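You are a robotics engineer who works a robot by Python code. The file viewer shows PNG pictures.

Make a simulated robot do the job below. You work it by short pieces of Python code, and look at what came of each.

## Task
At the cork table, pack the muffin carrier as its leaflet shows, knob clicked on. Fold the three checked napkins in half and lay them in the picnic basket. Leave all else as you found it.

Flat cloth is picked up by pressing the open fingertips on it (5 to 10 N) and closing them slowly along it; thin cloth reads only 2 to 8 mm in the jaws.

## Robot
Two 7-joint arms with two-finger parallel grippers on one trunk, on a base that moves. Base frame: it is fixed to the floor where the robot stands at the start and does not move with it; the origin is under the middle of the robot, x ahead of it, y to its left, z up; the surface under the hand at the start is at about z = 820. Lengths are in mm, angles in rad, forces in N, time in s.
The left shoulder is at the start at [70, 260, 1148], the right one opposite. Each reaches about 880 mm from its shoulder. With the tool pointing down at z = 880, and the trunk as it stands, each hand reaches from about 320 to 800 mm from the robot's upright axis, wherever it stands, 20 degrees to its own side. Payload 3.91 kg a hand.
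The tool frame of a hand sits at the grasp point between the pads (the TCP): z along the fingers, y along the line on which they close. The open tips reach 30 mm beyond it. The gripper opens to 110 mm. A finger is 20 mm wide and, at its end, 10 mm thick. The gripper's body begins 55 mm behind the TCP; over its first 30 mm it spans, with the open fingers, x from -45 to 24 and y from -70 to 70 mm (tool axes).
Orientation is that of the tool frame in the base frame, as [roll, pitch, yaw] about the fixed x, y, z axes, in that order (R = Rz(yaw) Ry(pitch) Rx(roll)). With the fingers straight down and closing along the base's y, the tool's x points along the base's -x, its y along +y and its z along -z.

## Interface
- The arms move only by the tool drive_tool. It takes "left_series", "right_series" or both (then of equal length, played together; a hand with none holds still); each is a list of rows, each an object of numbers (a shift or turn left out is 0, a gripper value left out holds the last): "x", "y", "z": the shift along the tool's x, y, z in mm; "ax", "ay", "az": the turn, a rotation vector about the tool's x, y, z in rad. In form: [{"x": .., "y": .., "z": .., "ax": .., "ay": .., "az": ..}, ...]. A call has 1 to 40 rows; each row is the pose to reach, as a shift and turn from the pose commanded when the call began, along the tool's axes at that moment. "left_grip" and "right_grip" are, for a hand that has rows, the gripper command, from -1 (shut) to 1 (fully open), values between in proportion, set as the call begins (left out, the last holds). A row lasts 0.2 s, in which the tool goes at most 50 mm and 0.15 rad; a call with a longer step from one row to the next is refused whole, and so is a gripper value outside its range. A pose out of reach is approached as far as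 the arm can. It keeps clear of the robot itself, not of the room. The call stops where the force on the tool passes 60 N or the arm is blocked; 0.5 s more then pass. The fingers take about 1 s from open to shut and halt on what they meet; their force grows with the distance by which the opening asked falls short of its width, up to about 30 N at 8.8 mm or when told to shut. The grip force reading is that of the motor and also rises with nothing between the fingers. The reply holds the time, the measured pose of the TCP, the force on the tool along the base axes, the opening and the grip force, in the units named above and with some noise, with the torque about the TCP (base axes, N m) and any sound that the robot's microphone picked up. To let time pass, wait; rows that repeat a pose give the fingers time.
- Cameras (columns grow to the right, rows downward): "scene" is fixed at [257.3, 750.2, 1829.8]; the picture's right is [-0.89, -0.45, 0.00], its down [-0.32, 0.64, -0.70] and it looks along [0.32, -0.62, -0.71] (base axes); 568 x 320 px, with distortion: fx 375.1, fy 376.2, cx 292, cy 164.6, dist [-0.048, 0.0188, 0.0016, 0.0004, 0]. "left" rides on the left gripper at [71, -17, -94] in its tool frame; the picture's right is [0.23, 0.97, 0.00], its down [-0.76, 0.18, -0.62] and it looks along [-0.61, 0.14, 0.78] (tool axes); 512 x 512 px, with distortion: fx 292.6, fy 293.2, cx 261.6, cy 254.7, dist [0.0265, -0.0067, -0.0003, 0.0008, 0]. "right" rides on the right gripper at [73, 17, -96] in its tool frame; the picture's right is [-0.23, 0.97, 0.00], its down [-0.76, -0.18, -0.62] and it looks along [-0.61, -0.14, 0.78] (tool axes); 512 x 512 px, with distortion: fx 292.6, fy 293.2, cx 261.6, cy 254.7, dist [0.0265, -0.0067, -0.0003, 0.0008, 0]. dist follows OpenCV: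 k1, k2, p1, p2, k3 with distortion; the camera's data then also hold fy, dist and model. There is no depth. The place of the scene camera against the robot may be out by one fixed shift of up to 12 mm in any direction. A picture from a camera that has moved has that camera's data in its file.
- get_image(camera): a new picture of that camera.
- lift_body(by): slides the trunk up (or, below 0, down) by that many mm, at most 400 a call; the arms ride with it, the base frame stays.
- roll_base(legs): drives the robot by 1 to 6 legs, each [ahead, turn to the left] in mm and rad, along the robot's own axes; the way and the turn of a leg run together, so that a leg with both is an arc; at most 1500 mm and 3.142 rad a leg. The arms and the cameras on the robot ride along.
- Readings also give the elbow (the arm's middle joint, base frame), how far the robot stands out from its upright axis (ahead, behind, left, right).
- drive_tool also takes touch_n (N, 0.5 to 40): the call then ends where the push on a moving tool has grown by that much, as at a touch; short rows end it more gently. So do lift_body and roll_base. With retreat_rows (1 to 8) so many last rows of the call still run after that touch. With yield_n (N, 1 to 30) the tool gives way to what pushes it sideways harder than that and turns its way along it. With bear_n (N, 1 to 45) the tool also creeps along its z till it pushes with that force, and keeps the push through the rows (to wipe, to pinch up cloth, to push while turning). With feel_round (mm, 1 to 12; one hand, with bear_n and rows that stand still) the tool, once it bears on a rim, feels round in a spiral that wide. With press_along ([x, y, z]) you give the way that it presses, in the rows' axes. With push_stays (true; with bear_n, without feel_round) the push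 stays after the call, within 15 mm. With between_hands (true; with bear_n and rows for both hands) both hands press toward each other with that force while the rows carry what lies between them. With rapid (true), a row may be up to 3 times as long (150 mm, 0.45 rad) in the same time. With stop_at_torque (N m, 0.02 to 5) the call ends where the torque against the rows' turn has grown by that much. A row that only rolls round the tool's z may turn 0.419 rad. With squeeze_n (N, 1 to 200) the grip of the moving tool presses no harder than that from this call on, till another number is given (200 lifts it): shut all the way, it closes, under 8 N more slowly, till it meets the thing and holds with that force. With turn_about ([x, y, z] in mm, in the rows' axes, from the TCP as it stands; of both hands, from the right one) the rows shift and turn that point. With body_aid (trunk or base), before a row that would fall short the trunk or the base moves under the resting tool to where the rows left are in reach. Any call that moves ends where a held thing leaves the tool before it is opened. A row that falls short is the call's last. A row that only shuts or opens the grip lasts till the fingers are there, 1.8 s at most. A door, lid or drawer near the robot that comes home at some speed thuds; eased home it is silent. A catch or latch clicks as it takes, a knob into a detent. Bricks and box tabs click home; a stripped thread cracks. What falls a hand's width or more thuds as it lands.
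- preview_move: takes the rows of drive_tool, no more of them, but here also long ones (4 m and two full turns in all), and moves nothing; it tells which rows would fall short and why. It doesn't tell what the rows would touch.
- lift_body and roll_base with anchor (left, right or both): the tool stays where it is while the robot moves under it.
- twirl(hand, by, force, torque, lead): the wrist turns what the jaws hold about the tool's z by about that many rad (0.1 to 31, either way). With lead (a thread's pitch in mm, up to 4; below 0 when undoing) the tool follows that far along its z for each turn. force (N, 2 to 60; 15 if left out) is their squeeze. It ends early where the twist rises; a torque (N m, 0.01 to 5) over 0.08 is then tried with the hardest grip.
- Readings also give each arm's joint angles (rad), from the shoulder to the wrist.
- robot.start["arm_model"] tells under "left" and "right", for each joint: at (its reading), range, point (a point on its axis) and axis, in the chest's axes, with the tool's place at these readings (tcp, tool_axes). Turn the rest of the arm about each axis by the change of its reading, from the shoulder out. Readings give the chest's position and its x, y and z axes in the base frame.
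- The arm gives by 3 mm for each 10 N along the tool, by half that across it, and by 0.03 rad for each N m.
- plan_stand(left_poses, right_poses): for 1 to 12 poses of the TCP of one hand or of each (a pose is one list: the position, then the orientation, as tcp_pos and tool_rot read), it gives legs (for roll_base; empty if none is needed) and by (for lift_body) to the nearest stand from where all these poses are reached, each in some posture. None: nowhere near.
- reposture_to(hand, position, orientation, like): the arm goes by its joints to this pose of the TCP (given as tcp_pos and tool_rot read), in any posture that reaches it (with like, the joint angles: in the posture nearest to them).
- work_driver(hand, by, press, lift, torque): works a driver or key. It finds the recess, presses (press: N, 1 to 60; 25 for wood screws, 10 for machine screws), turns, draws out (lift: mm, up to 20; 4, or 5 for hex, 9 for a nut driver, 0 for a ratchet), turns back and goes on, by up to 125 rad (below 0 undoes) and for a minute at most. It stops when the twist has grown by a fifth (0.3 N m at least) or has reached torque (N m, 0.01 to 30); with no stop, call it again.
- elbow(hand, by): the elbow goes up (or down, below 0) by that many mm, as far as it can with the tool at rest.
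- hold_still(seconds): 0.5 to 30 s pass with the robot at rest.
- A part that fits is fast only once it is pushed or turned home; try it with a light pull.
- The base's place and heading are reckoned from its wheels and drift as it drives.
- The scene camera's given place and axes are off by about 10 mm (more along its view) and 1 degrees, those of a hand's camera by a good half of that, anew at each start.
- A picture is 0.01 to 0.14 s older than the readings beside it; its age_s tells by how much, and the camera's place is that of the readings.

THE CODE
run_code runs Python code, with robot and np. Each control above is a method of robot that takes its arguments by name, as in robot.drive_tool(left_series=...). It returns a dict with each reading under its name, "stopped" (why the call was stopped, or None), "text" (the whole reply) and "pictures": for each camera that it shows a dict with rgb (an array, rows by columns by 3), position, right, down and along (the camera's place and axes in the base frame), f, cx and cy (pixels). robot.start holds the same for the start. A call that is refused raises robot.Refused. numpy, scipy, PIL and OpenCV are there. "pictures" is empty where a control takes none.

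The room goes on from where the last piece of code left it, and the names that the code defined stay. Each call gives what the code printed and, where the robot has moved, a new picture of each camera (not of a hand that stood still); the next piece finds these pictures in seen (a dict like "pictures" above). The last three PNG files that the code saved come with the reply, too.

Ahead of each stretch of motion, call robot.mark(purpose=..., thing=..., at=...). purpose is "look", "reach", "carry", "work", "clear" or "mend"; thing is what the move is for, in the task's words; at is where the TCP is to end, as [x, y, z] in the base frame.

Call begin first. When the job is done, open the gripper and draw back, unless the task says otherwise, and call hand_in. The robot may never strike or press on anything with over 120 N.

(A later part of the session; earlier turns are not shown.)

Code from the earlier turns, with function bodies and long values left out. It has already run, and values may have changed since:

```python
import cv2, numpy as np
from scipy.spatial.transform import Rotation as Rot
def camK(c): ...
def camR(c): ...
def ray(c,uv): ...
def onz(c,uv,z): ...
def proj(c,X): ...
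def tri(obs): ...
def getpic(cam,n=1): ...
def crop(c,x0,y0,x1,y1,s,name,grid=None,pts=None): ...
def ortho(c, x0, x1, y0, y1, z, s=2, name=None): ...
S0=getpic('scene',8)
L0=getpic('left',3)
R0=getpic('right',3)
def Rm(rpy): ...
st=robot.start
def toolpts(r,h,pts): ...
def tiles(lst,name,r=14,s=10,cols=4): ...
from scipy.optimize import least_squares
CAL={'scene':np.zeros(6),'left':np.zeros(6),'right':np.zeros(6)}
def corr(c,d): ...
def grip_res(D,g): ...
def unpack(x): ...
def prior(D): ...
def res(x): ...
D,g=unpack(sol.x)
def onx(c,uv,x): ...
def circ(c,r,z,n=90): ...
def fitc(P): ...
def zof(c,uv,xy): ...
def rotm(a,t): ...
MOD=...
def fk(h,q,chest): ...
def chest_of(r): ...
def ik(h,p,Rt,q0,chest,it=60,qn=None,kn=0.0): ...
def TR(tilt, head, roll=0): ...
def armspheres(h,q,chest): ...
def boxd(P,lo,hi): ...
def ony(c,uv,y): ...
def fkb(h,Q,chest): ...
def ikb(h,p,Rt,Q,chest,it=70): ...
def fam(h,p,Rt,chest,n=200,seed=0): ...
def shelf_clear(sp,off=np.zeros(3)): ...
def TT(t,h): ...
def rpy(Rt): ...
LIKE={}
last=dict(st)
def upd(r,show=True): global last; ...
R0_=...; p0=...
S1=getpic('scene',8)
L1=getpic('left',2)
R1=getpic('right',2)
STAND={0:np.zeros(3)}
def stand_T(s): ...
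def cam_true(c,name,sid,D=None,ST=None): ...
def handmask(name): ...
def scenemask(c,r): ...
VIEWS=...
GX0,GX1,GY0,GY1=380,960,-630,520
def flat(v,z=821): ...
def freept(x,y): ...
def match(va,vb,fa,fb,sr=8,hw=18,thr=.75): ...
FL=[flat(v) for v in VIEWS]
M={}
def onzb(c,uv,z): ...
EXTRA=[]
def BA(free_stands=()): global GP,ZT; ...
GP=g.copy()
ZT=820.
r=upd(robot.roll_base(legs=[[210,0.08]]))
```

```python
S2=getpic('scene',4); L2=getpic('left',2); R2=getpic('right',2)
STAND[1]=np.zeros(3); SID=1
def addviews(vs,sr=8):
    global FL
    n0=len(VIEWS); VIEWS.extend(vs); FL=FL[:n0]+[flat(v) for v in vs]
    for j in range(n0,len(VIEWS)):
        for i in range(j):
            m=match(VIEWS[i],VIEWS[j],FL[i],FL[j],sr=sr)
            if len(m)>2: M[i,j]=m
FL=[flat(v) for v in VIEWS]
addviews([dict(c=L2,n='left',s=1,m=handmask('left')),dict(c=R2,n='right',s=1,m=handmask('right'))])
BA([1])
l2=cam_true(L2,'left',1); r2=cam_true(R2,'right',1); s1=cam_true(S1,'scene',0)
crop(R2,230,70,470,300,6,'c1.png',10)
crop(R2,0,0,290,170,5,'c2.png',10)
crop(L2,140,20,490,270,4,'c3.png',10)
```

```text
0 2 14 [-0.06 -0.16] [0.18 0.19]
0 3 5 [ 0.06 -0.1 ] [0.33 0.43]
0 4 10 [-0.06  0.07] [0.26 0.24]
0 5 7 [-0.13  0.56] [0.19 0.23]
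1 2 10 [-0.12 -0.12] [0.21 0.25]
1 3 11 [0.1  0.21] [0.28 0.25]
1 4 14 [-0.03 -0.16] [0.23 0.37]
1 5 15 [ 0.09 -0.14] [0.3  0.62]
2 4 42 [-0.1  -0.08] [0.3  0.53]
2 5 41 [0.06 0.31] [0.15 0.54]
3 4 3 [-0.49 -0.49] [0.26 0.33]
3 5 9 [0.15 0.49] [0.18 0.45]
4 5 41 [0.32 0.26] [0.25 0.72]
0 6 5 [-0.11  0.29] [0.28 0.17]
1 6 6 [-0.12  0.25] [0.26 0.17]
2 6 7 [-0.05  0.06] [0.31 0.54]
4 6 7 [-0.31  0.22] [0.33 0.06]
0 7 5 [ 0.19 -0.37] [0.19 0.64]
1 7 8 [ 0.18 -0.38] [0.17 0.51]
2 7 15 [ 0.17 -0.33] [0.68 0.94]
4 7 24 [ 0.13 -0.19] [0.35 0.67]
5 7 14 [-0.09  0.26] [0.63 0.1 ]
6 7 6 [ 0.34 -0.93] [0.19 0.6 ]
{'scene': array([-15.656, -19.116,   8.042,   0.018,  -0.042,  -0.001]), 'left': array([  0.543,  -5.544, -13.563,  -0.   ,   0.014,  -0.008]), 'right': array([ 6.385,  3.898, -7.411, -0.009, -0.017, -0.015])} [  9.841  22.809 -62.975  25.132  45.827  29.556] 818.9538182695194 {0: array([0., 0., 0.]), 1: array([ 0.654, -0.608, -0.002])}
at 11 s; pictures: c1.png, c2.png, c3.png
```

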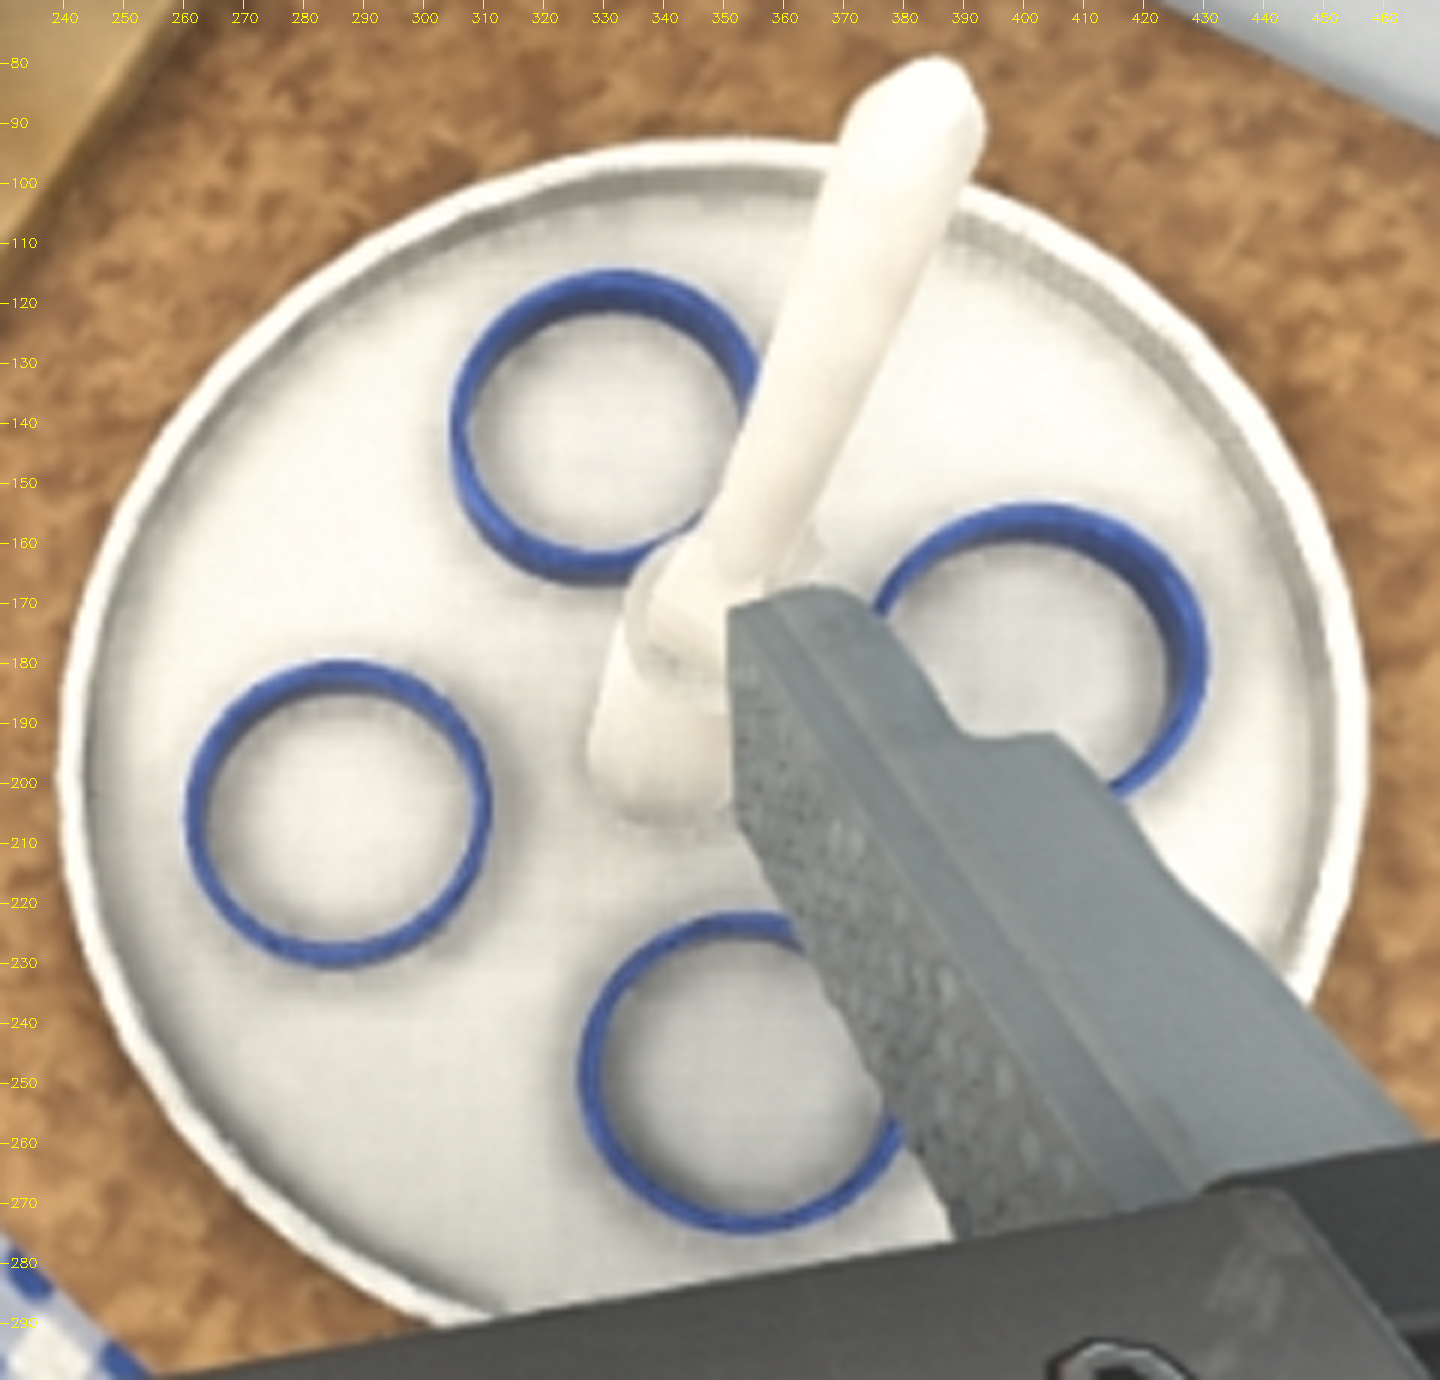

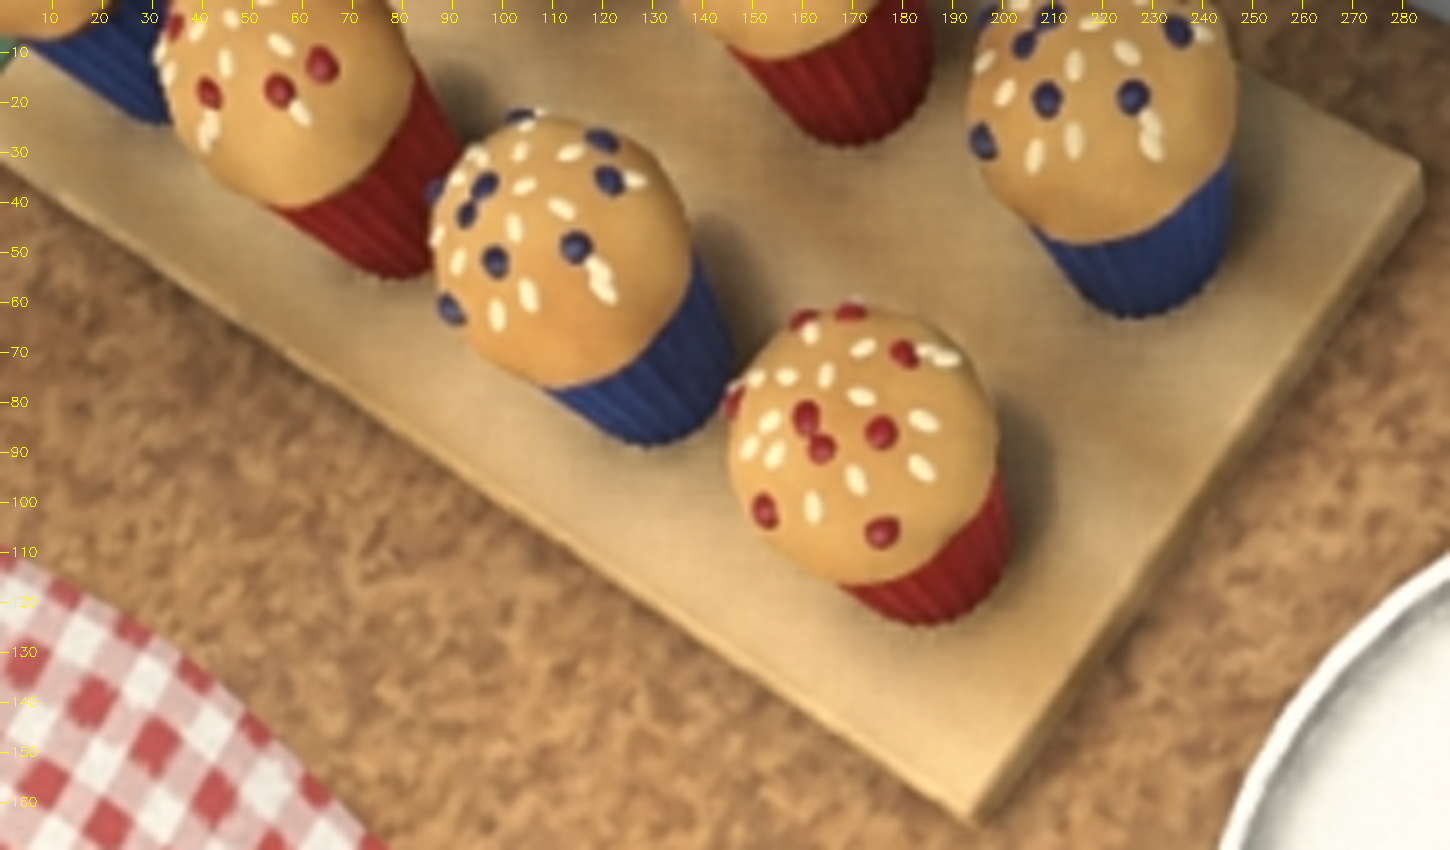

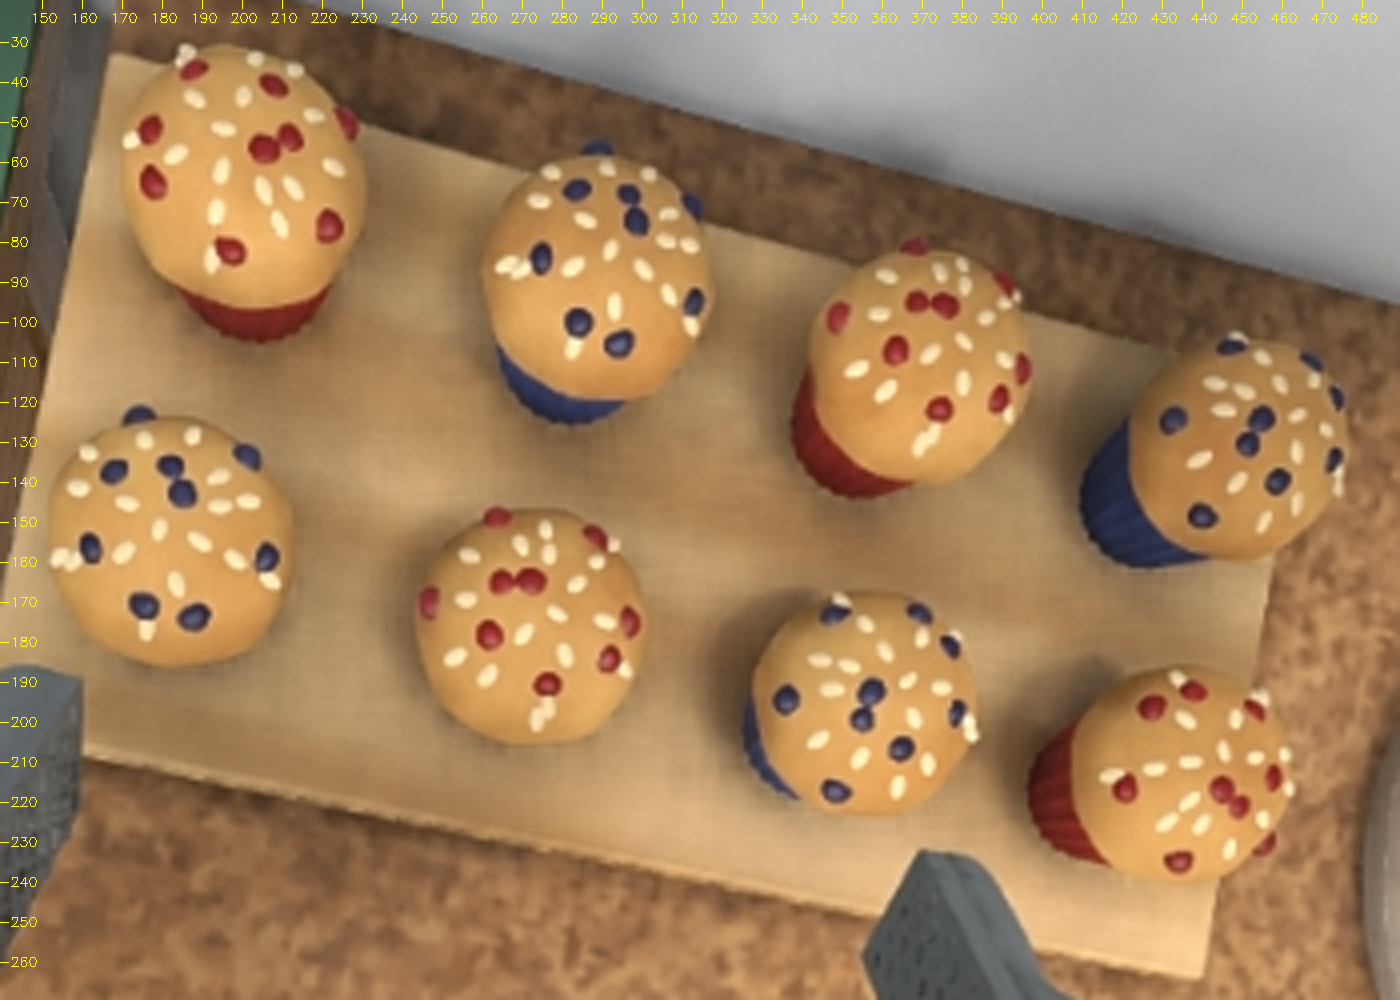

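```python
print('board corners',tri([(l2,(440,263.7)),(r2,(193.5,162.5))]),tri([(r2,(283,32)),(s1,proj(s1,[925,168,829]))]))
print('berries',tri([(l2,(444.7,216.7)),(r2,(163.7,88.8))]),tri([(l2,(434,234.7)),(r2,(175.7,105.7))]),tri([(l2,(354.7,199))  ,(r2,(92.7,42))]))
def cz(x,y,s,x0,y0): return (x/s+x0-.5,y/s+y0-.5)
A=lambda pts:[cz(x,y,4,140,20) for x,y in pts]; B=lambda pts:[cz(x,y,5,0,0) for x,y in pts]
sil={ # cap points, cup-bottom points
'R3':[(l2,A([(121,165),(230,45),(367,190),(250,311),(150,260),(335,280),(310,72)]),A([(260,342),(225,335),(300,331)]))],
'B3':[(l2,A([(483,280),(600,155),(717,280),(600,401),(515,195),(685,365),(510,358)]),A([(575,424),(540,415)]))],
'R4':[(l2,A([(810,365),(930,250),(1029,345),(920,486),(850,280),(1000,440),(835,450)]),A([(855,498),(793,430),(810,478)])),(r2,B([(780,58),(700,22)]),B([(845,147),(800,135),(900,125),(935,55)]))],
'B4':[(l2,A([(1128,455),(1250,341),(1350,440),(1235,559),(1165,372),(1320,520),(1155,528)]),A([(1080,500),(1140,567),(1095,548)])),(r2,B([(966,110),(1095,243),(1238,100),(1010,205),(1195,200)]),B([(1135,318),(1085,305),(1200,295),(1230,235)]))],
'B1':[(l2,A([(48,535),(175,416),(295,535),(175,665),(85,630),(262,630),(85,450)]),[])],
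'R1':[(l2,A([(415,625),(535,508),(647,630),(530,744),(450,712),(615,708),(450,540)]),[]),(r2,B([(275,207),(412,80),(195,165),(370,175)]),B([(395,279),(350,268)]))],
'B2':[(l2,A([(750,705),(865,591),(978,700),(865,815),(785,622),(945,785),(782,785)]),A([(742,725),(765,780)])),(r2,B([(432,260),(550,114),(693,240),(565,388),(475,345),(660,345),(660,160)]),B([(650,446),(705,425),(605,432)]))],
'R2':[(l2,A([(1071,775),(1180,664),(1291,770),(1175,882),(1105,695),(1100,850),(1245,860)]),A([(1027,795),(1050,842),(1040,750)])),(r2,B([(728,450),(870,304),(997,430),(865,584),(770,545),(960,540),(960,340)]),B([(925,625),(985,597),(1010,535)]))]}
names=list(sil); init={'B1':(790,461),'R1':(788,373),'B2':(786,286),'R2':(784,198),'R3':(876,461),'B3':(874,373),'R4':(872,286),'B4':(870,198)}
def mres(x):
    rc,zc,hu,hl,rb,z0=x[:6]; out=[]
    for k,n in enumerate(names):
        c0=x[6+2*k:8+2*k]
        for c,cap,cup in sil[n]:
            o=np.array(c['position'])
            for uv in cap:
                d=ray(c,uv); best=None
                for hh,sg in((hu,1),(hl,-1)):
                    sc=np.array([1,1,rc/hh]); oo=(o-np.r_[c0,zc])*sc; dd=d*sc; dd/=np.linalg.norm(dd); p=oo-(oo@dd)*dd
                    if sg==1 and p[2]>=0 or sg==-1 and best is None: best=np.linalg.norm(p)-rc
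                out.append(best)
            for uv in cup: out.append(np.linalg.norm(onz(c,uv,z0)[:2]-c0)-rb)
    out.append((z0-829)/1); return np.array(out)
sol=least_squares(mres,np.r_[26,865,20,10,19,829,np.ravel([init[n] for n in names])])
print('rc,zc,hu,hl,rb,z0',sol.x[:6],'rms',sol.fun.std()); MU={n:sol.x[6+2*k:8+2*k] for k,n in enumerate(names)}; print(MU)
# rings: fit blue pixels of several views
def bluepts(c,cen,rad):
    im=c['rgb'].astype(float); m=(im[...,2]-im[...,0]>35); vs,us=np.nonzero(m); uv=np.c_[us,vs].astype(float)
    P=onzb(c,uv,834); k=np.linalg.norm(P[:,:2]-cen,axis=1)<rad; return uv[k]
r1=cam_true(R1,'right',0); l0=cam_true(L0,'left',0); l1=cam_true(L1,'left',0)
for nm,cen in dict(FL=(833,45),FR=(833,-38),NL=(750,45),NR=(750,-38)).items():
    for z in (830,834,838):
        print(nm,z,[ (np.round(fitc(onzb(c,bluepts(c,cen,38),z))[0],1).tolist(),round(fitc(onzb(c,bluepts(c,cen,38),z))[1],1)) for c in (r2,r1,l0,s1) if len(bluepts(c,cen,38))>40])
print('post tip',tri([(r2,(385,84)),(s1,(238.3,142.6))]))
```

```text
board corners (array([738.073, 163.66 , 829.188]), [array([-0.2,  0.5]), array([ 0.3, -0.5])]) (array([924.815, 165.659, 822.361]), [array([ 1.5, -3.7]), array([0.8, 0.8])])
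berries (array([777.631, 205.448, 878.523]), [array([-0.7,  1.9]), array([ 0.8, -1.9])]) (array([768.667, 197.979, 859.451]), [array([ 1.5, -4. ]), array([-1.9,  3.8])]) (array([778.39 , 300.419, 882.066]), [array([-0.1,  0.3]), array([ 0.1, -0.3])])
rc,zc,hu,hl,rb,z0 [ 28.003 865.712  17.976  13.555  18.916 831.082] rms 0.5516742272920091
{'R3': array([877.25 , 461.013]), 'B3': array([874.776, 375.518]), 'R4': array([872.042, 292.948]), 'B4': array([869.79 , 204.996]), 'B1': array([791.71 , 463.546]), 'R1': array([788.669, 379.025]), 'B2': array([786.756, 293.175]), 'R2': array([784.699, 207.522])}
FL 830 [([835.1, 46.6], np.float64(25.5)), ([838.2, 39.2], np.float64(25.4))]
FL 834 [([833.2, 45.8], np.float64(25.2)), ([833.9, 42.6], np.float64(25.2))]
FL 838 [([831.3, 44.9], np.float64(24.8)), ([829.6, 46.0], np.float64(24.9))]
FR 830 [([834.1, -37.3], np.float64(25.6))]
FR 834 [([832.2, -37.0], np.float64(25.3))]
FR 838 [([830.4, -36.8], np.float64(24.9))]
NL 830 [([751.9, 47.4], np.float64(25.7)), ([754.6, 47.7], np.float64(25.3)), ([755.7, 40.7], np.float64(25.3))]
NL 834 [([751.1, 46.6], np.float64(25.4)), ([750.9, 46.3], np.float64(25.0)), ([752.2, 44.1], np.float64(25.1))]
NL 838 [([750.3, 45.7], np.float64(25.0)), ([747.3, 44.9], np.float64(24.6)), ([748.8, 47.4], np.float64(24.8))]
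NR 830 [([750.9, -36.2], np.float64(25.7)), ([754.4, -35.0], np.float64(25.7))]
NR 834 [([750.1, -35.9], np.float64(25.4)), ([750.7, -35.3], np.float64(25.3))]
NR 838 [([749.4, -35.7], np.float64(25.0)), ([747.1, -35.7], np.float64(25.0))]
post tip (array([790.596,   4.351, 999.89 ]), [array([ 0.5, -0.8]), array([0.1, 0.1])])
at 11 s; pictures: none, as the robot has not moved
```

```python
from scipy.spatial.transform import Slerp
RING=dict(FL=np.array([832.5,45.4]),FR=np.array([831.5,-36.9]),NL=np.array([750.7,46.2]),NR=np.array([749.8,-35.8])); POST=np.array([791.,4.6])
def told2true(p,Rt=None):
    Rz,t=stand_T(STAND[SID]); return (Rz@np.array(p)+t) if Rt is None else (Rz@np.array(p)+t,Rz@Rt)
def true2told(p,Rt=None):
    Rz,t=stand_T(STAND[SID]); return Rz.T@(np.array(p)-t) if Rt is None else (Rz.T@(np.array(p)-t),Rz.T@Rt)
def pose(h,r=None):
    r=r or last; return told2true(r[h+'_tcp_pos'],Rm(r[h+'_tool_rot']))
def chest_true():
    c=chest_of(last); return told2true(c[0],c[1])
def plan(h,wps,v=200,w=.6,acc=500,vend=40,blend=25,start=None,slow=None):
    """wps: list of (pos,R or None). Smooth path, sampled at 0.2 s. slow=(dist,speed) for the last stretch"""
    p0,R0_=start or pose(h); Ps=[np.array(p0,float)];Rs=[R0_]
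    for p,Rt in wps: Ps.append(np.array(p,float)); Rs.append(Rs[-1] if Rt is None else Rt)
    k=v/w; seg=[max(np.linalg.norm(Ps[i+1]-Ps[i]),k*np.linalg.norm(Rot.from_matrix(Rs[i+1]@Rs[i].T).as_rotvec()),1e-3) for i in range(len(Ps)-1)]
    s=np.r_[0,np.cumsum(seg)]; n=max(int(s[-1]),20); u=np.linspace(0,s[-1],n)
    P=np.array([np.interp(u,s,np.array(Ps)[:,i]) for i in range(3)]).T; Q=Slerp(s,Rot.from_matrix(Rs))(np.clip(u,0,s[-1])).as_quat()
    for i in range(1,n):
        if Q[i]@Q[i-1]<0: Q[i]*=-1
    X=np.c_[P,Q]; b=min(int(blend*n/s[-1]),n//2-1)
    if b>0:
        Xp=np.r_[2*X[0]-X[b:0:-1],X,2*X[-1]-X[-2:-b-2:-1]]; ker=np.hanning(2*b+3)[1:-1]; ker/=ker.sum()
        X=np.array([np.convolve(Xp[:,i],ker,'valid') for i in range(7)]).T
    vv=np.minimum.reduce([np.full(n,float(v)),np.sqrt(vend**2+2*acc*u),np.sqrt(min(vend,slow[1] if slow else vend)**2+2*acc*.6*(s[-1]-u))])
    if slow: vv=np.minimum(vv,np.sqrt(slow[1]**2+2*acc*.6*np.maximum(s[-1]-slow[0]-u,0)))
    t=np.r_[0,np.cumsum(np.diff(u)/(.5*(vv[1:]+vv[:-1])))]; N=max(1,int(np.ceil(t[-1]/.2))); tt=np.linspace(0,t[-1],N+1)[1:]
    Y=np.array([np.interp(tt,t,X[:,i]) for i in range(7)]).T
    return [(y[:3],Rot.from_quat(y[3:]).as_matrix()) for y in Y]
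def rows(h,path,start=None):
    p0,R0_=start or pose(h); out=[]
    for p,Rt in path:
        d=R0_.T@(p-p0); a=Rot.from_matrix(R0_.T@Rt).as_rotvec()
        out.append(dict(x=float(d[0]),y=float(d[1]),z=float(d[2]),ax=float(a[0]),ay=float(a[1]),az=float(a[2])))
    return out
def gripv(wd): return float(np.clip(wd/55-1,-1,1))
def boxpts(lo,hi,st_=6):
    ax=[np.linspace(a,b,max(2,int(np.ceil((b-a)/st_))+1)) for a,b in zip(lo,hi)]; G=np.stack(np.meshgrid(*ax,indexing='ij'),-1).reshape(-1,3)
    return G[((G==np.array(lo))|(G==np.array(hi))).any(1)]
def handpts(h,wd):
    out=[]
    for sg in(1,-1):
        for lo,hi in [((-10,wd/2,2),(10,wd/2+10,30)),((-10,wd/2,-50),(10,wd/2+14,2)),((-13,wd/2,-65),(13,wd/2+16,-45))]: out.append(boxpts(lo,hi,5)*[1,sg,1])
    out+= [boxpts((-24,-54,-105),(24,54,-54),7),boxpts((-45,-28,-115),(-24,28,-55),7)]
    P=np.vstack(out); P=np.c_[P,np.zeros(len(P))]; cy=-19 if h=='left' else 19
    return np.r_[P,[[83,cy,-103,24],[65,cy*.7,-118,12],[48,cy*.4,-130,12],[0,0,-115,40]]]
OBS={n:('muf',np.r_[MU[n],831]) for n in MU}
OBS['post']=('cyl',POST,6,820,1001); OBS['postfoot']=('cyl',POST,14,820,895); OBS['plate']=('cyl',POST,110,820,839)
OBS['tray']=('cyl',np.array([783,-251.]),94,820,833); OBS['hub']=('cyl',np.array([783,-251.]),15,820,861)
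OBS['dome']=('cyl',np.array([840,-478.]),99,820,951); OBS['collar']=('cyl',np.array([840,-478.]),20,820,972)
OBS['knob']=('cyl',np.array([438,-313.]),19,820,860); OBS['basket']=('box',(385,-610,820),(725,-385,895)); OBS['table']=('box',(380,-620,780),(960,1100,820)); OBS['board']=('box',(738,160,820),(930,510,831))
def sdf(o,P):
    if o[0]=='cyl':
        a=np.linalg.norm(P[:,:2]-o[1],axis=1)-o[2]; b=np.maximum(P[:,2]-o[4],o[3]-P[:,2])
        return np.hypot(np.maximum(a,0),np.maximum(b,0))+np.minimum(np.maximum(a,b),0)
    if o[0]=='box':
        d=np.maximum(np.array(o[1])-P,P-np.array(o[2])); return np.linalg.norm(np.maximum(d,0),axis=1)+np.minimum(d.max(1),0)
    if o[0]=='muf':
        return np.minimum(np.linalg.norm(P-(o[1]+[0,0,27]),axis=1)-27.5,sdf(('cyl',o[1][:2],28,o[1][2]+22,o[1][2]+40),P))
def check(h,path,wd,skip=(),held=None,q=None,start=None,show=True):
    q=np.array(last[h+'_joint angles']) if q is None else q; ch=chest_true(); HP=handpts(h,wd); best={}; mm=9; em=0
    pp=[start or pose(h)]+list(path); fine=[]
    for a,b in zip(pp[:-1],pp[1:]):
        for s in(.33,.67,1): fine.append((a[0]+(b[0]-a[0])*s,Rot.from_rotvec(s*Rot.from_matrix(b[1]@a[1].T).as_rotvec()).as_matrix()@a[1]))
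    oh='left' if h=='right' else 'right'; po,Ro=pose(oh); Ho=handpts(oh,last[oh+'_grip_width'])[::9]
    other=np.r_[armspheres(oh,last[oh+'_joint angles'],ch),np.c_[po+Ho[:,:3]@Ro.T,Ho[:,3]]]
    for i,(p,Rt) in enumerate(fine):
        q,e,er=ik(h,p,Rt,q,ch,it=15); em=max(em,e); mm=min(mm,np.minimum(q-MOD[h]['rng'][:,0],MOD[h]['rng'][:,1]-q).min())
        parts={'hand':np.c_[p+HP[:,:3]@Rt.T,HP[:,3]],'arm':armspheres(h,q,ch)}
        if held is not None: parts['held']=np.c_[p+held[:,:3]@Rt.T,held[:,3]]
        for pn,sp in parts.items():
            ds={n:(sdf(o,sp[:,:3])-sp[:,3]).min() for n,o in OBS.items() if n not in skip}; ds['shelf']=shelf_clear(sp)
            s2=sp[::7] if pn=='hand' else sp
            ds['other']=(np.linalg.norm(s2[:,None,:3]-other[None,:,:3],axis=2)-s2[:,3:]-other[None,:,3]).min()
            for n,d in ds.items():
                if d<best.get((pn,n),(1e9,))[0]: best[pn,n]=(d,i//3)
    if show: print(h,len(path),'rows; ikerr %.1f margin %.2f'%(em,mm),'q',q.round(2),'|',', '.join('%s-%s %.0f@%d'%(k[0],k[1],v[0],v[1]) for k,v in sorted(best.items(),key=lambda kv:kv[1][0])[:8] if v[0]<45))
    return q
def go(left=None,right=None,lg=None,rg=None,show=True,**kw):
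    a={}
    n=max(len(left or []),len(right or []))
    if left: a['left_series']=rows('left',list(left)+[left[-1]]*(n-len(left)))
    if right: a['right_series']=rows('right',list(right)+[right[-1]]*(n-len(right)))
    if lg is not None: a['left_grip']=gripv(lg)
    if rg is not None: a['right_grip']=gripv(rg)
    return upd(robot.drive_tool(**a,**kw),show)
def prev(h,path):
    r=robot.preview_move(**{h+'_series':rows(h,path)}); print('preview:',r['text'][:400])
CAPZ=866.; BACK=18
def mpose(xy,zcap,Rt): return np.r_[xy,zcap]-BACK*Rt[:,2]
Rg=TT(45,45); pg=mpose(MU['B4'],CAPZ,Rg)
p1=plan('right',[((740,95,1000),None),(pg+[-25,-25,60],Rg)])
q=check('right',p1,72); p2=plan('right',[(pg+[-8,-8,25],None),(pg,None)],start=p1[-1]); q=check('right',p2,72,skip=['B4'],q=q,start=p1[-1]); prev('right',p1+p2)
def heldmuf(Rt):
    pts=[np.r_[r*np.cos(t),r*np.sin(t),z] for r,z in((19,-35),(24,-12),(28,0)) for t in np.linspace(0,6.28,16)]
    P=np.array(pts)@Rt+[0,0,BACK]; return np.c_[P,np.zeros(len(P))]
Rp=TT(45,88); pp=mpose(RING['FR'],CAPZ,Rp)
for nm,wps in dict(behind=[(pg+[0,0,70],None),(mpose((872,100),960,TT(45,70)),TT(45,70)),(mpose((868,0),950,Rp),Rp),(pp+[12,0,45],None),(pp+[0,0,22],None)],
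                   front=[(pg+[0,0,65],None),(mpose((740,130),935,Rg),None),(mpose((700,10),935,Rg),None),(mpose((745,-75),930,TT(45,65)),TT(45,65)),(mpose((825,-62),915,Rp),Rp),(pp+[0,0,22],None)]).items():
    p3=plan('right',wps,start=p2[-1]); print(nm); check('right',p3,55,skip=['B4','board'],held=heldmuf(Rg),q=q,start=p2[-1])
```

```text
right 8 rows; ikerr 0.1 margin 0.22 q [ 1.62  0.01 -1.72  1.41 -0.8  -0.4  -1.  ] | arm-shelf -17@6, hand-shelf 23@2, hand-R2 33@7, hand-post 33@1, hand-B4 45@7
right 4 rows; ikerr 0.1 margin 0.32 q [ 1.52 -0.08 -1.79  1.17 -0.65 -0.35 -1.14] | arm-shelf -3@0, hand-R2 9@3, hand-board 19@3, hand-R4 22@3, hand-table 30@3, arm-post 34@3
preview: every row is in reach
behind
right 12 rows; ikerr 0.1 margin 0.32 q [ 1.61  0.56 -1.86  1.49 -0.58  0.4  -1.92] | arm-shelf -18@2, hand-post 3@6, hand-postfoot 11@11, held-plate 14@11, hand-R2 16@0, held-postfoot 16@11, held-table 17@0, hand-shelf 20@6
front
right 18 rows; ikerr 0.1 margin 0.22 q [ 1.52  0.56 -1.69  1.47 -0.73  0.36 -2.  ] | arm-shelf -14@3, hand-postfoot 11@17, held-plate 14@17, hand-R2 16@0, held-postfoot 16@17, held-table 17@0, hand-post 19@17, held-R2 20@4
at 11 s; pictures: scene
```

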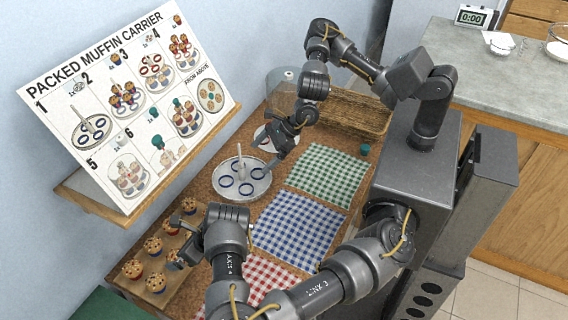

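```python
for ti,he in((45,45),(45,55),(40,50)):
    print('==',ti,he)
    Rg=TT(ti,he); pg=mpose(MU['B2'],CAPZ,Rg)
    p1=plan('right',[((730,150,980),None),(pg+[-20,-20,55],Rg)])
    q=check('right',p1,72); p2=plan('right',[(pg+[-6,-6,25],None),(pg,None)],start=p1[-1]); q=check('right',p2,72,skip=['B2'],q=q,start=p1[-1]); prev('right',p1+p2)
    Rp=TT(ti,88); pp=mpose(RING['FR'],CAPZ,Rp)
    wps=[(pg+[0,0,30],None),(mpose((730,250),930,Rg),None),(mpose((700,20),930,Rg),None),(mpose((745,-75),930,TT(ti,70)),TT(ti,70)),(mpose((825,-62),915,Rp),Rp),(pp+[0,0,22],None)]
    p3=plan('right',wps,start=p2[-1]); check('right',p3,55,skip=['B2','board'],held=heldmuf(Rg),q=q,start=p2[-1])
```

```text
== 45 45
right 9 rows; ikerr 0.1 margin 0.16 q [ 1.64 -0.24 -1.73  1.36 -0.88 -0.49 -0.79] | arm-shelf 26@7, hand-R2 31@7, hand-shelf 37@2, hand-B2 38@8, hand-post 38@0, hand-other 44@8
right 4 rows; ikerr 0.1 margin 0.09 q [ 1.54 -0.31 -1.83  1.16 -0.73 -0.46 -0.92] | hand-R2 12@3, hand-R4 19@3, hand-board 19@3, hand-R1 20@3, arm-shelf 28@0, hand-table 30@3, hand-other 40@2, hand-B4 44@3
preview: every row is in reach
right 18 rows; ikerr 0.1 margin 0.09 q [ 1.53  0.56 -1.7   1.47 -0.72  0.36 -2.  ] | hand-postfoot 11@17, held-plate 14@17, held-postfoot 16@17, held-table 17@0, hand-R2 17@0, hand-post 19@17, hand-R4 22@0, hand-R1 23@0
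== 45 55
right 9 rows; ikerr 0.0 margin 0.22 q [ 1.62 -0.18 -1.73  1.37 -0.77 -0.38 -1.01] | arm-shelf 14@7, hand-R2 33@7, hand-B2 35@8, hand-shelf 37@2, hand-post 38@0
right 4 rows; ikerr 0.1 margin 0.15 q [ 1.52 -0.25 -1.81  1.17 -0.64 -0.34 -1.13] | hand-R2 9@3, hand-R4 13@3, arm-shelf 17@0, hand-board 19@3, hand-R1 28@3, hand-table 30@3, hand-B4 41@3
preview: every row is in reach
right 17 rows; ikerr 0.1 margin 0.15 q [ 1.56  0.56 -1.76  1.48 -0.66  0.38 -1.97] | hand-postfoot 11@16, hand-R2 13@0, held-plate 14@16, held-postfoot 16@16, held-table 17@0, hand-R4 19@0, hand-post 19@16, held-R2 24@2
== 40 50
right 9 rows; ikerr 0.1 margin 0.15 q [ 1.66 -0.25 -1.72  1.29 -0.9  -0.34 -0.89] | arm-shelf 9@8, hand-R2 31@7, hand-B2 37@8, hand-shelf 37@2, hand-post 38@0, hand-other 45@8
right 4 rows; ikerr 0.1 margin 0.08 q [ 1.56 -0.32 -1.81  1.08 -0.77 -0.3  -1.02] | arm-shelf 10@0, hand-R4 16@3, hand-R2 17@3, hand-board 19@3, hand-R1 24@3, hand-table 30@3, hand-other 39@2, hand-B4 42@3
preview: every row is in reach
right 17 rows; ikerr 0.1 margin 0.08 q [ 1.57  0.53 -1.73  1.46 -0.78  0.34 -1.98] | hand-postfoot 11@16, held-plate 14@16, arm-shelf 16@1, held-postfoot 16@16, held-table 17@0, hand-post 19@16, hand-R4 20@0, hand-R2 21@0
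at 11 s; pictures: scene
```

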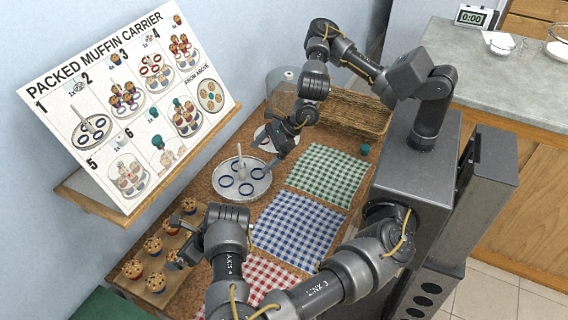

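```python
s1=cam_true(S1,'scene',0); b=onx(s1,(53,189.5),958); print('shelf',b,onz(s1,(124,225),b[2]),onz(s1,(241,103),b[2]))
Rg=TT(45,47); pg=mpose(MU['B2'],CAPZ,Rg)
p1=plan('right',[((715,130,985),None),(pg+[-28,-30,68],Rg)])
q=check('right',p1,72)
robot.mark(purpose='reach',thing='blue muffin',at=pg.round().tolist())
r=go(right=p1,rg=72); print(pose('right')[0]-p1[-1][0], last['chest position'])
print('shelf clear',shelf_clear(armspheres('right',last['right_joint angles'],chest_true())))
```

```text
shelf [ 958.     488.38  1196.421] [ 753.57   489.685 1196.421] [ 746.393   36.368 1196.421]
right 9 rows; ikerr 0.1 margin 0.20 q [ 1.67 -0.2  -1.72  1.44 -0.89 -0.48 -0.78] | arm-shelf 25@8, hand-R2 38@8, hand-post 40@0, hand-shelf 40@1
t 13.5 stopped None
  left [703.7, 396.6, 1009.9] [3.14, -0.698, -0.005] F [-0.3, 0.0, 0.2] w 109.8 gf 0.1 q [2.093, 1.072, -1.948, 2.299, -1.161, -0.387, -0.483] el [423.0, 604.0, 1242.0]
  right [748.9, 256.2, 946.3] [3.14, -0.785, 0.822] F [0.5, -0.2, 0.6] w 71.8 gf 0.0 q [1.66, -0.202, -1.707, 1.438, -0.902, -0.492, -0.785] el [655.0, -114.0, 1177.0]
   ["right joints allow a turn about the tool's z of: [3.665, -2.094]"]
[-0.119  0.547 -0.428] [211.2, 8.0, 1148.6]
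shelf clear 24.413505086410026
at 13 s; pictures: scene, right
```

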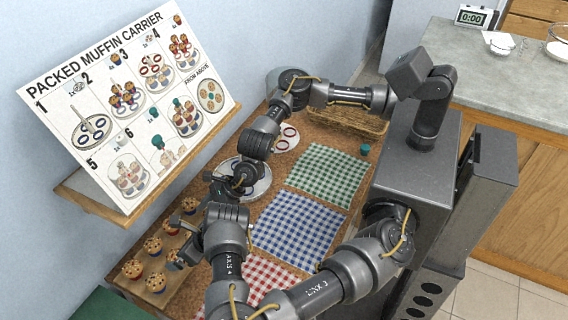

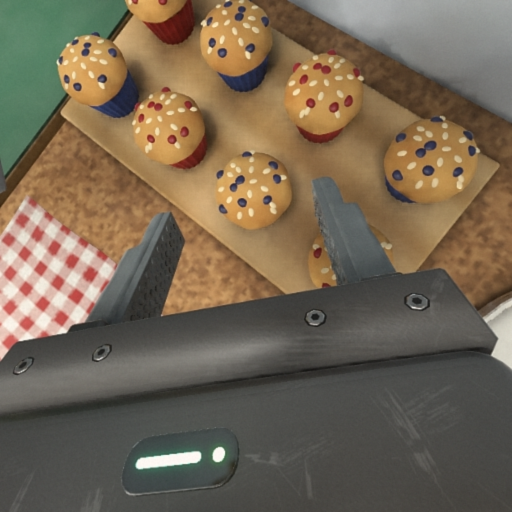

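```python
def now(h,n=1): return cam_true(getpic(h,n),h,SID)
def overlay(c,curves,name,box=None,s=3):
    x0,y0,x1,y1=box or (0,0,c['rgb'].shape[1],c['rgb'].shape[0])
    P=np.vstack([np.atleast_2d(proj(c,k)) for k in curves]) if curves else None
    return crop(c,x0,y0,x1,y1,s,name,20 if s<5 else 10,P)
def capfit(c,xy,z=CAPZ,r0=27.3):
    # radial edge search round the cap against its background, then circle fit at height z
    im=cv2.GaussianBlur(c['rgb'].astype(np.float32),(0,0),.7); pts=[]
    rr=np.arange(r0-5,r0+5,.25)
    for t in np.linspace(0,2*np.pi,72,endpoint=False):
        uv=proj(c,np.c_[xy[0]+rr*np.cos(t),xy[1]+rr*np.sin(t),np.full(len(rr),z)]).astype(np.float32)
        v=cv2.remap(im,uv[None,:,0],uv[None,:,1],cv2.INTER_LINEAR)[0]; ch=(v[:,0]-v[:,2])
        k=np.argmin(np.diff(ch)); pts.append([xy[0]+(rr[k]+.125)*np.cos(t),xy[1]+(rr[k]+.125)*np.sin(t)])
    pts=np.array(pts); s=least_squares(lambda x:np.linalg.norm(pts-x[:2],axis=1)-x[2],np.r_[xy,r0],loss='cauchy',f_scale=.5)
    return s.x,pts
c=now('right'); f,pts=capfit(c,MU['B2']); print(f,MU['B2'])
overlay(c,[circ(MU[n],27.5,CAPZ,50) for n in MU]+[circ(MU[n],19,831,40) for n in MU],'c1.png',(40,0,512,300),3)
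```

```text
[784.713 293.528  27.695] [786.756 293.175]
at 13 s; pictures: c1.png
```

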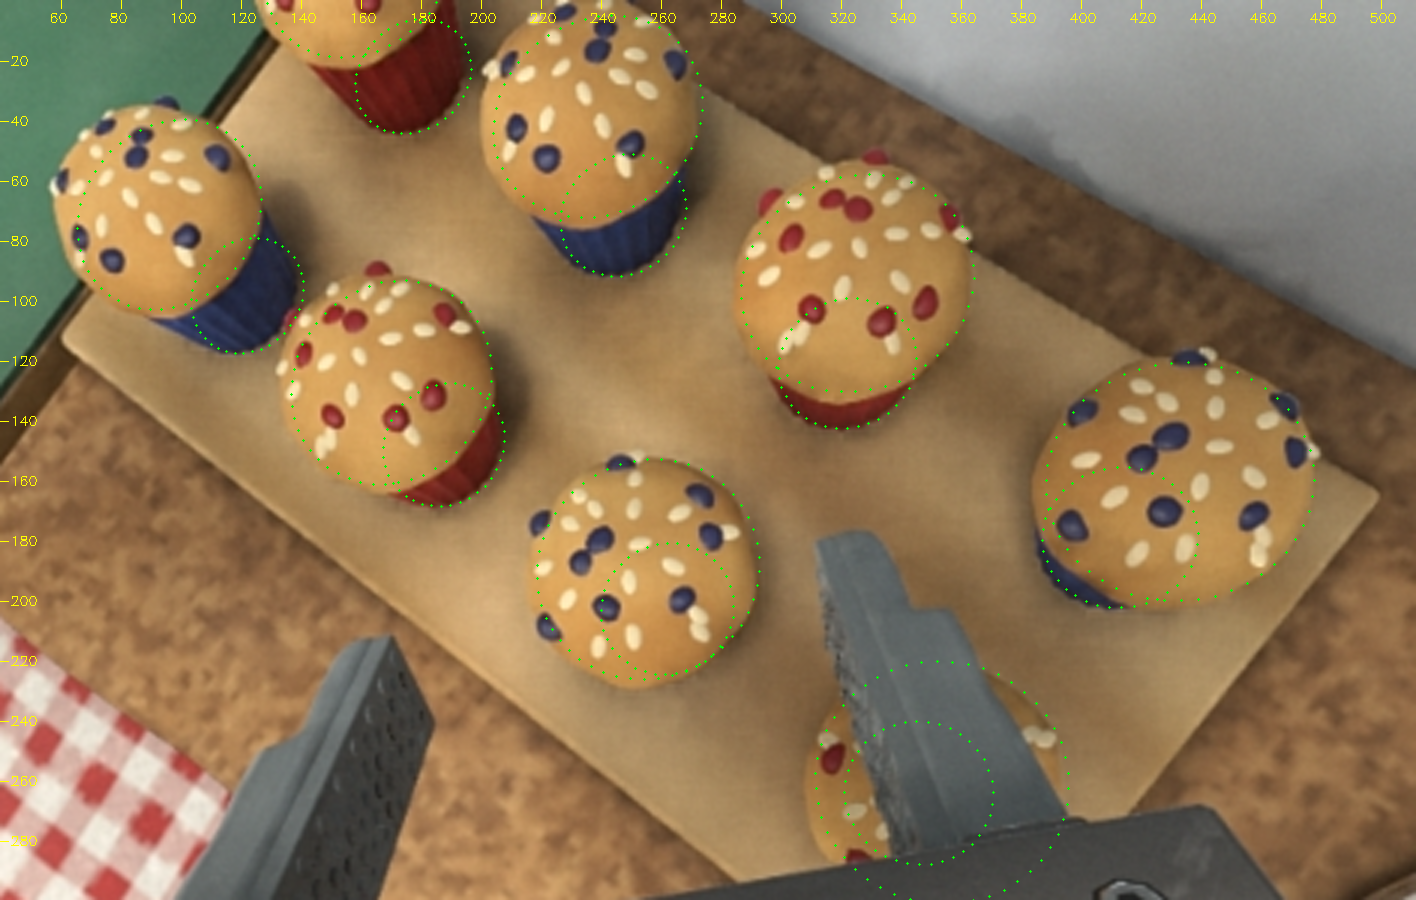

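```python
MU['B2']=np.array([785.3,293.4]); pg=mpose(MU['B2'],CAPZ,Rg)
p2=plan('right',[(pg+[-5,-5,25],None),(pg,None)],v=120,vend=25); check('right',p2,72,skip=['B2'])
go(right=p2)
r=go(right=[p2[-1]],rg=0,squeeze_n=6)
```

```text
right 5 rows; ikerr 0.1 margin 0.11 q [ 1.54 -0.29 -1.82  1.18 -0.72 -0.45 -0.96] | hand-R2 12@4, hand-R4 19@4, hand-board 19@4, hand-R1 22@4, arm-shelf 25@0, hand-table 30@4, hand-other 42@3, hand-B4 45@4
t 14.8 stopped None
  left [703.7, 396.7, 1009.9] [3.14, -0.698, -0.005] F [-0.3, 0.1, 0.2] w 109.8 gf 0.1 q [2.093, 1.072, -1.948, 2.299, -1.161, -0.387, -0.483] el [423.0, 604.0, 1242.0]
  right [776.0, 286.3, 878.4] [3.14, -0.785, 0.822] F [0.8, 0.1, 0.1] w 71.8 gf 0.1 q [1.531, -0.293, -1.817, 1.175, -0.717, -0.449, -0.97] el [642.0, -83.0, 1127.0]
   ["right joints allow a turn about the tool's z of: [2.793, -2.269]"]
t 16.7 stopped None
  left [703.6, 396.6, 1009.9] [3.14, -0.698, -0.005] F [-0.2, 0.2, 0.2] w 109.8 gf 0.0 q [2.093, 1.072, -1.948, 2.299, -1.161, -0.387, -0.483] el [423.0, 604.0, 1242.0]
  right [775.7, 285.7, 879.4] [3.138, -0.785, 0.824] F [-0.1, -0.2, 0.9] w 53.2 gf 3.6 q [1.532, -0.293, -1.815, 1.176, -0.721, -0.45, -0.969] el [642.0, -83.0, 1128.0]
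   ["right joints allow a turn about the tool's z of: [2.793, -2.443]"]
at 17 s; pictures: scene, right
```

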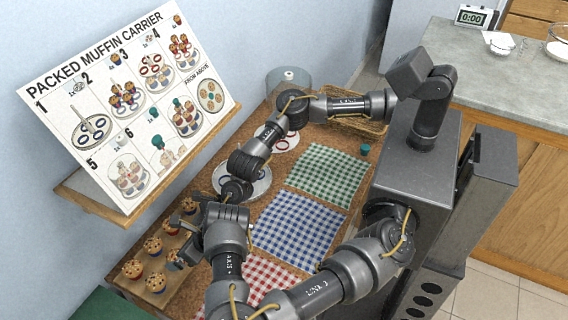

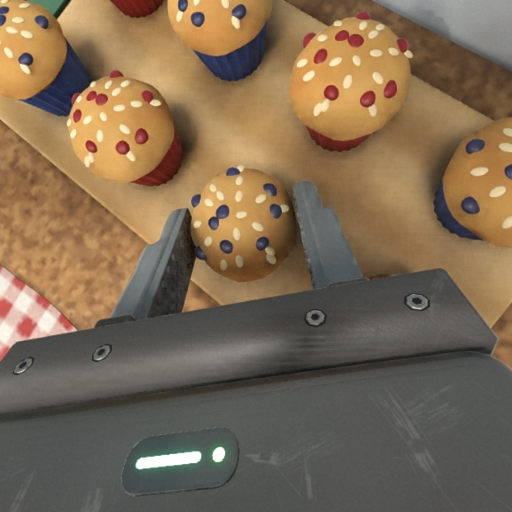

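```python
def inhand(h,show=None):
    c=now(h); p,Rt=pose(h); g0=p+BACK*Rt[:,2]; f,pts=capfit(c,g0[:2],g0[2])
    if show: 
        u=proj(c,g0); overlay(c,[circ(f[:2],f[2],g0[2],50)],show,(int(u[0])-110,max(0,int(u[1])-130),int(u[0])+110,int(u[1])+80),5)
    print('in hand: offset',(f[:2]-g0[:2]).round(1),'r',f[2].round(1)); return f[:2]-g0[:2]
inhand('right')
Rp=TT(45,88); pp=mpose(RING['FR'],CAPZ,Rp)
wps=[(pg+[0,0,35],None),(mpose((735,250),930,Rg),None),(mpose((705,20),930,Rg),None),(mpose((750,-72),930,TT(45,70)),TT(45,70)),(mpose((825,-58),912,Rp),Rp),(pp+[0,0,22],None)]
p3=plan('right',wps); check('right',p3,55,skip=['B2','board'],held=heldmuf(Rg))
robot.mark(purpose='carry',thing='blue muffin',at=pp.round().tolist())
go(right=p3); del OBS['B2']
off=inhand('right','c1.png')
c=now('right'); overlay(c,[circ(RING[n],25.2,835.5,50) for n in RING],'c2.png',(0,0,512,320),3)
```

```text
in hand: offset [-0.8  0.2] r 26.9
right 17 rows; ikerr 0.1 margin 0.11 q [ 1.53  0.57 -1.71  1.48 -0.71  0.37 -1.99] | hand-postfoot 11@16, held-plate 14@16, held-postfoot 16@16, held-table 18@0, hand-R2 18@0, hand-post 19@16, hand-R4 23@0, held-R2 24@3
t 20.6 stopped None
  left [703.9, 396.5, 1009.9] [3.14, -0.698, -0.005] F [-0.6, 0.1, 0.3] w 109.8 gf 0.1 q [2.101, 1.072, -1.944, 2.299, -1.168, -0.379, -0.48] el [422.0, 603.0, 1240.0]
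  right [831.0, -48.1, 899.6] [-3.138, -0.789, 1.532] F [0.4, 0.1, -0.1] w 49.0 gf 3.6 q [1.538, 0.569, -1.71, 1.48, -0.705, 0.37, -1.986] el [647.0, -399.0, 1130.0]
   ["right joints allow a turn about the tool's z of: [5.236, -1.396]"]
in hand: offset [-0.5  0.1] r 25.6
at 21 s; pictures: scene, right, c1.png, c2.png
```

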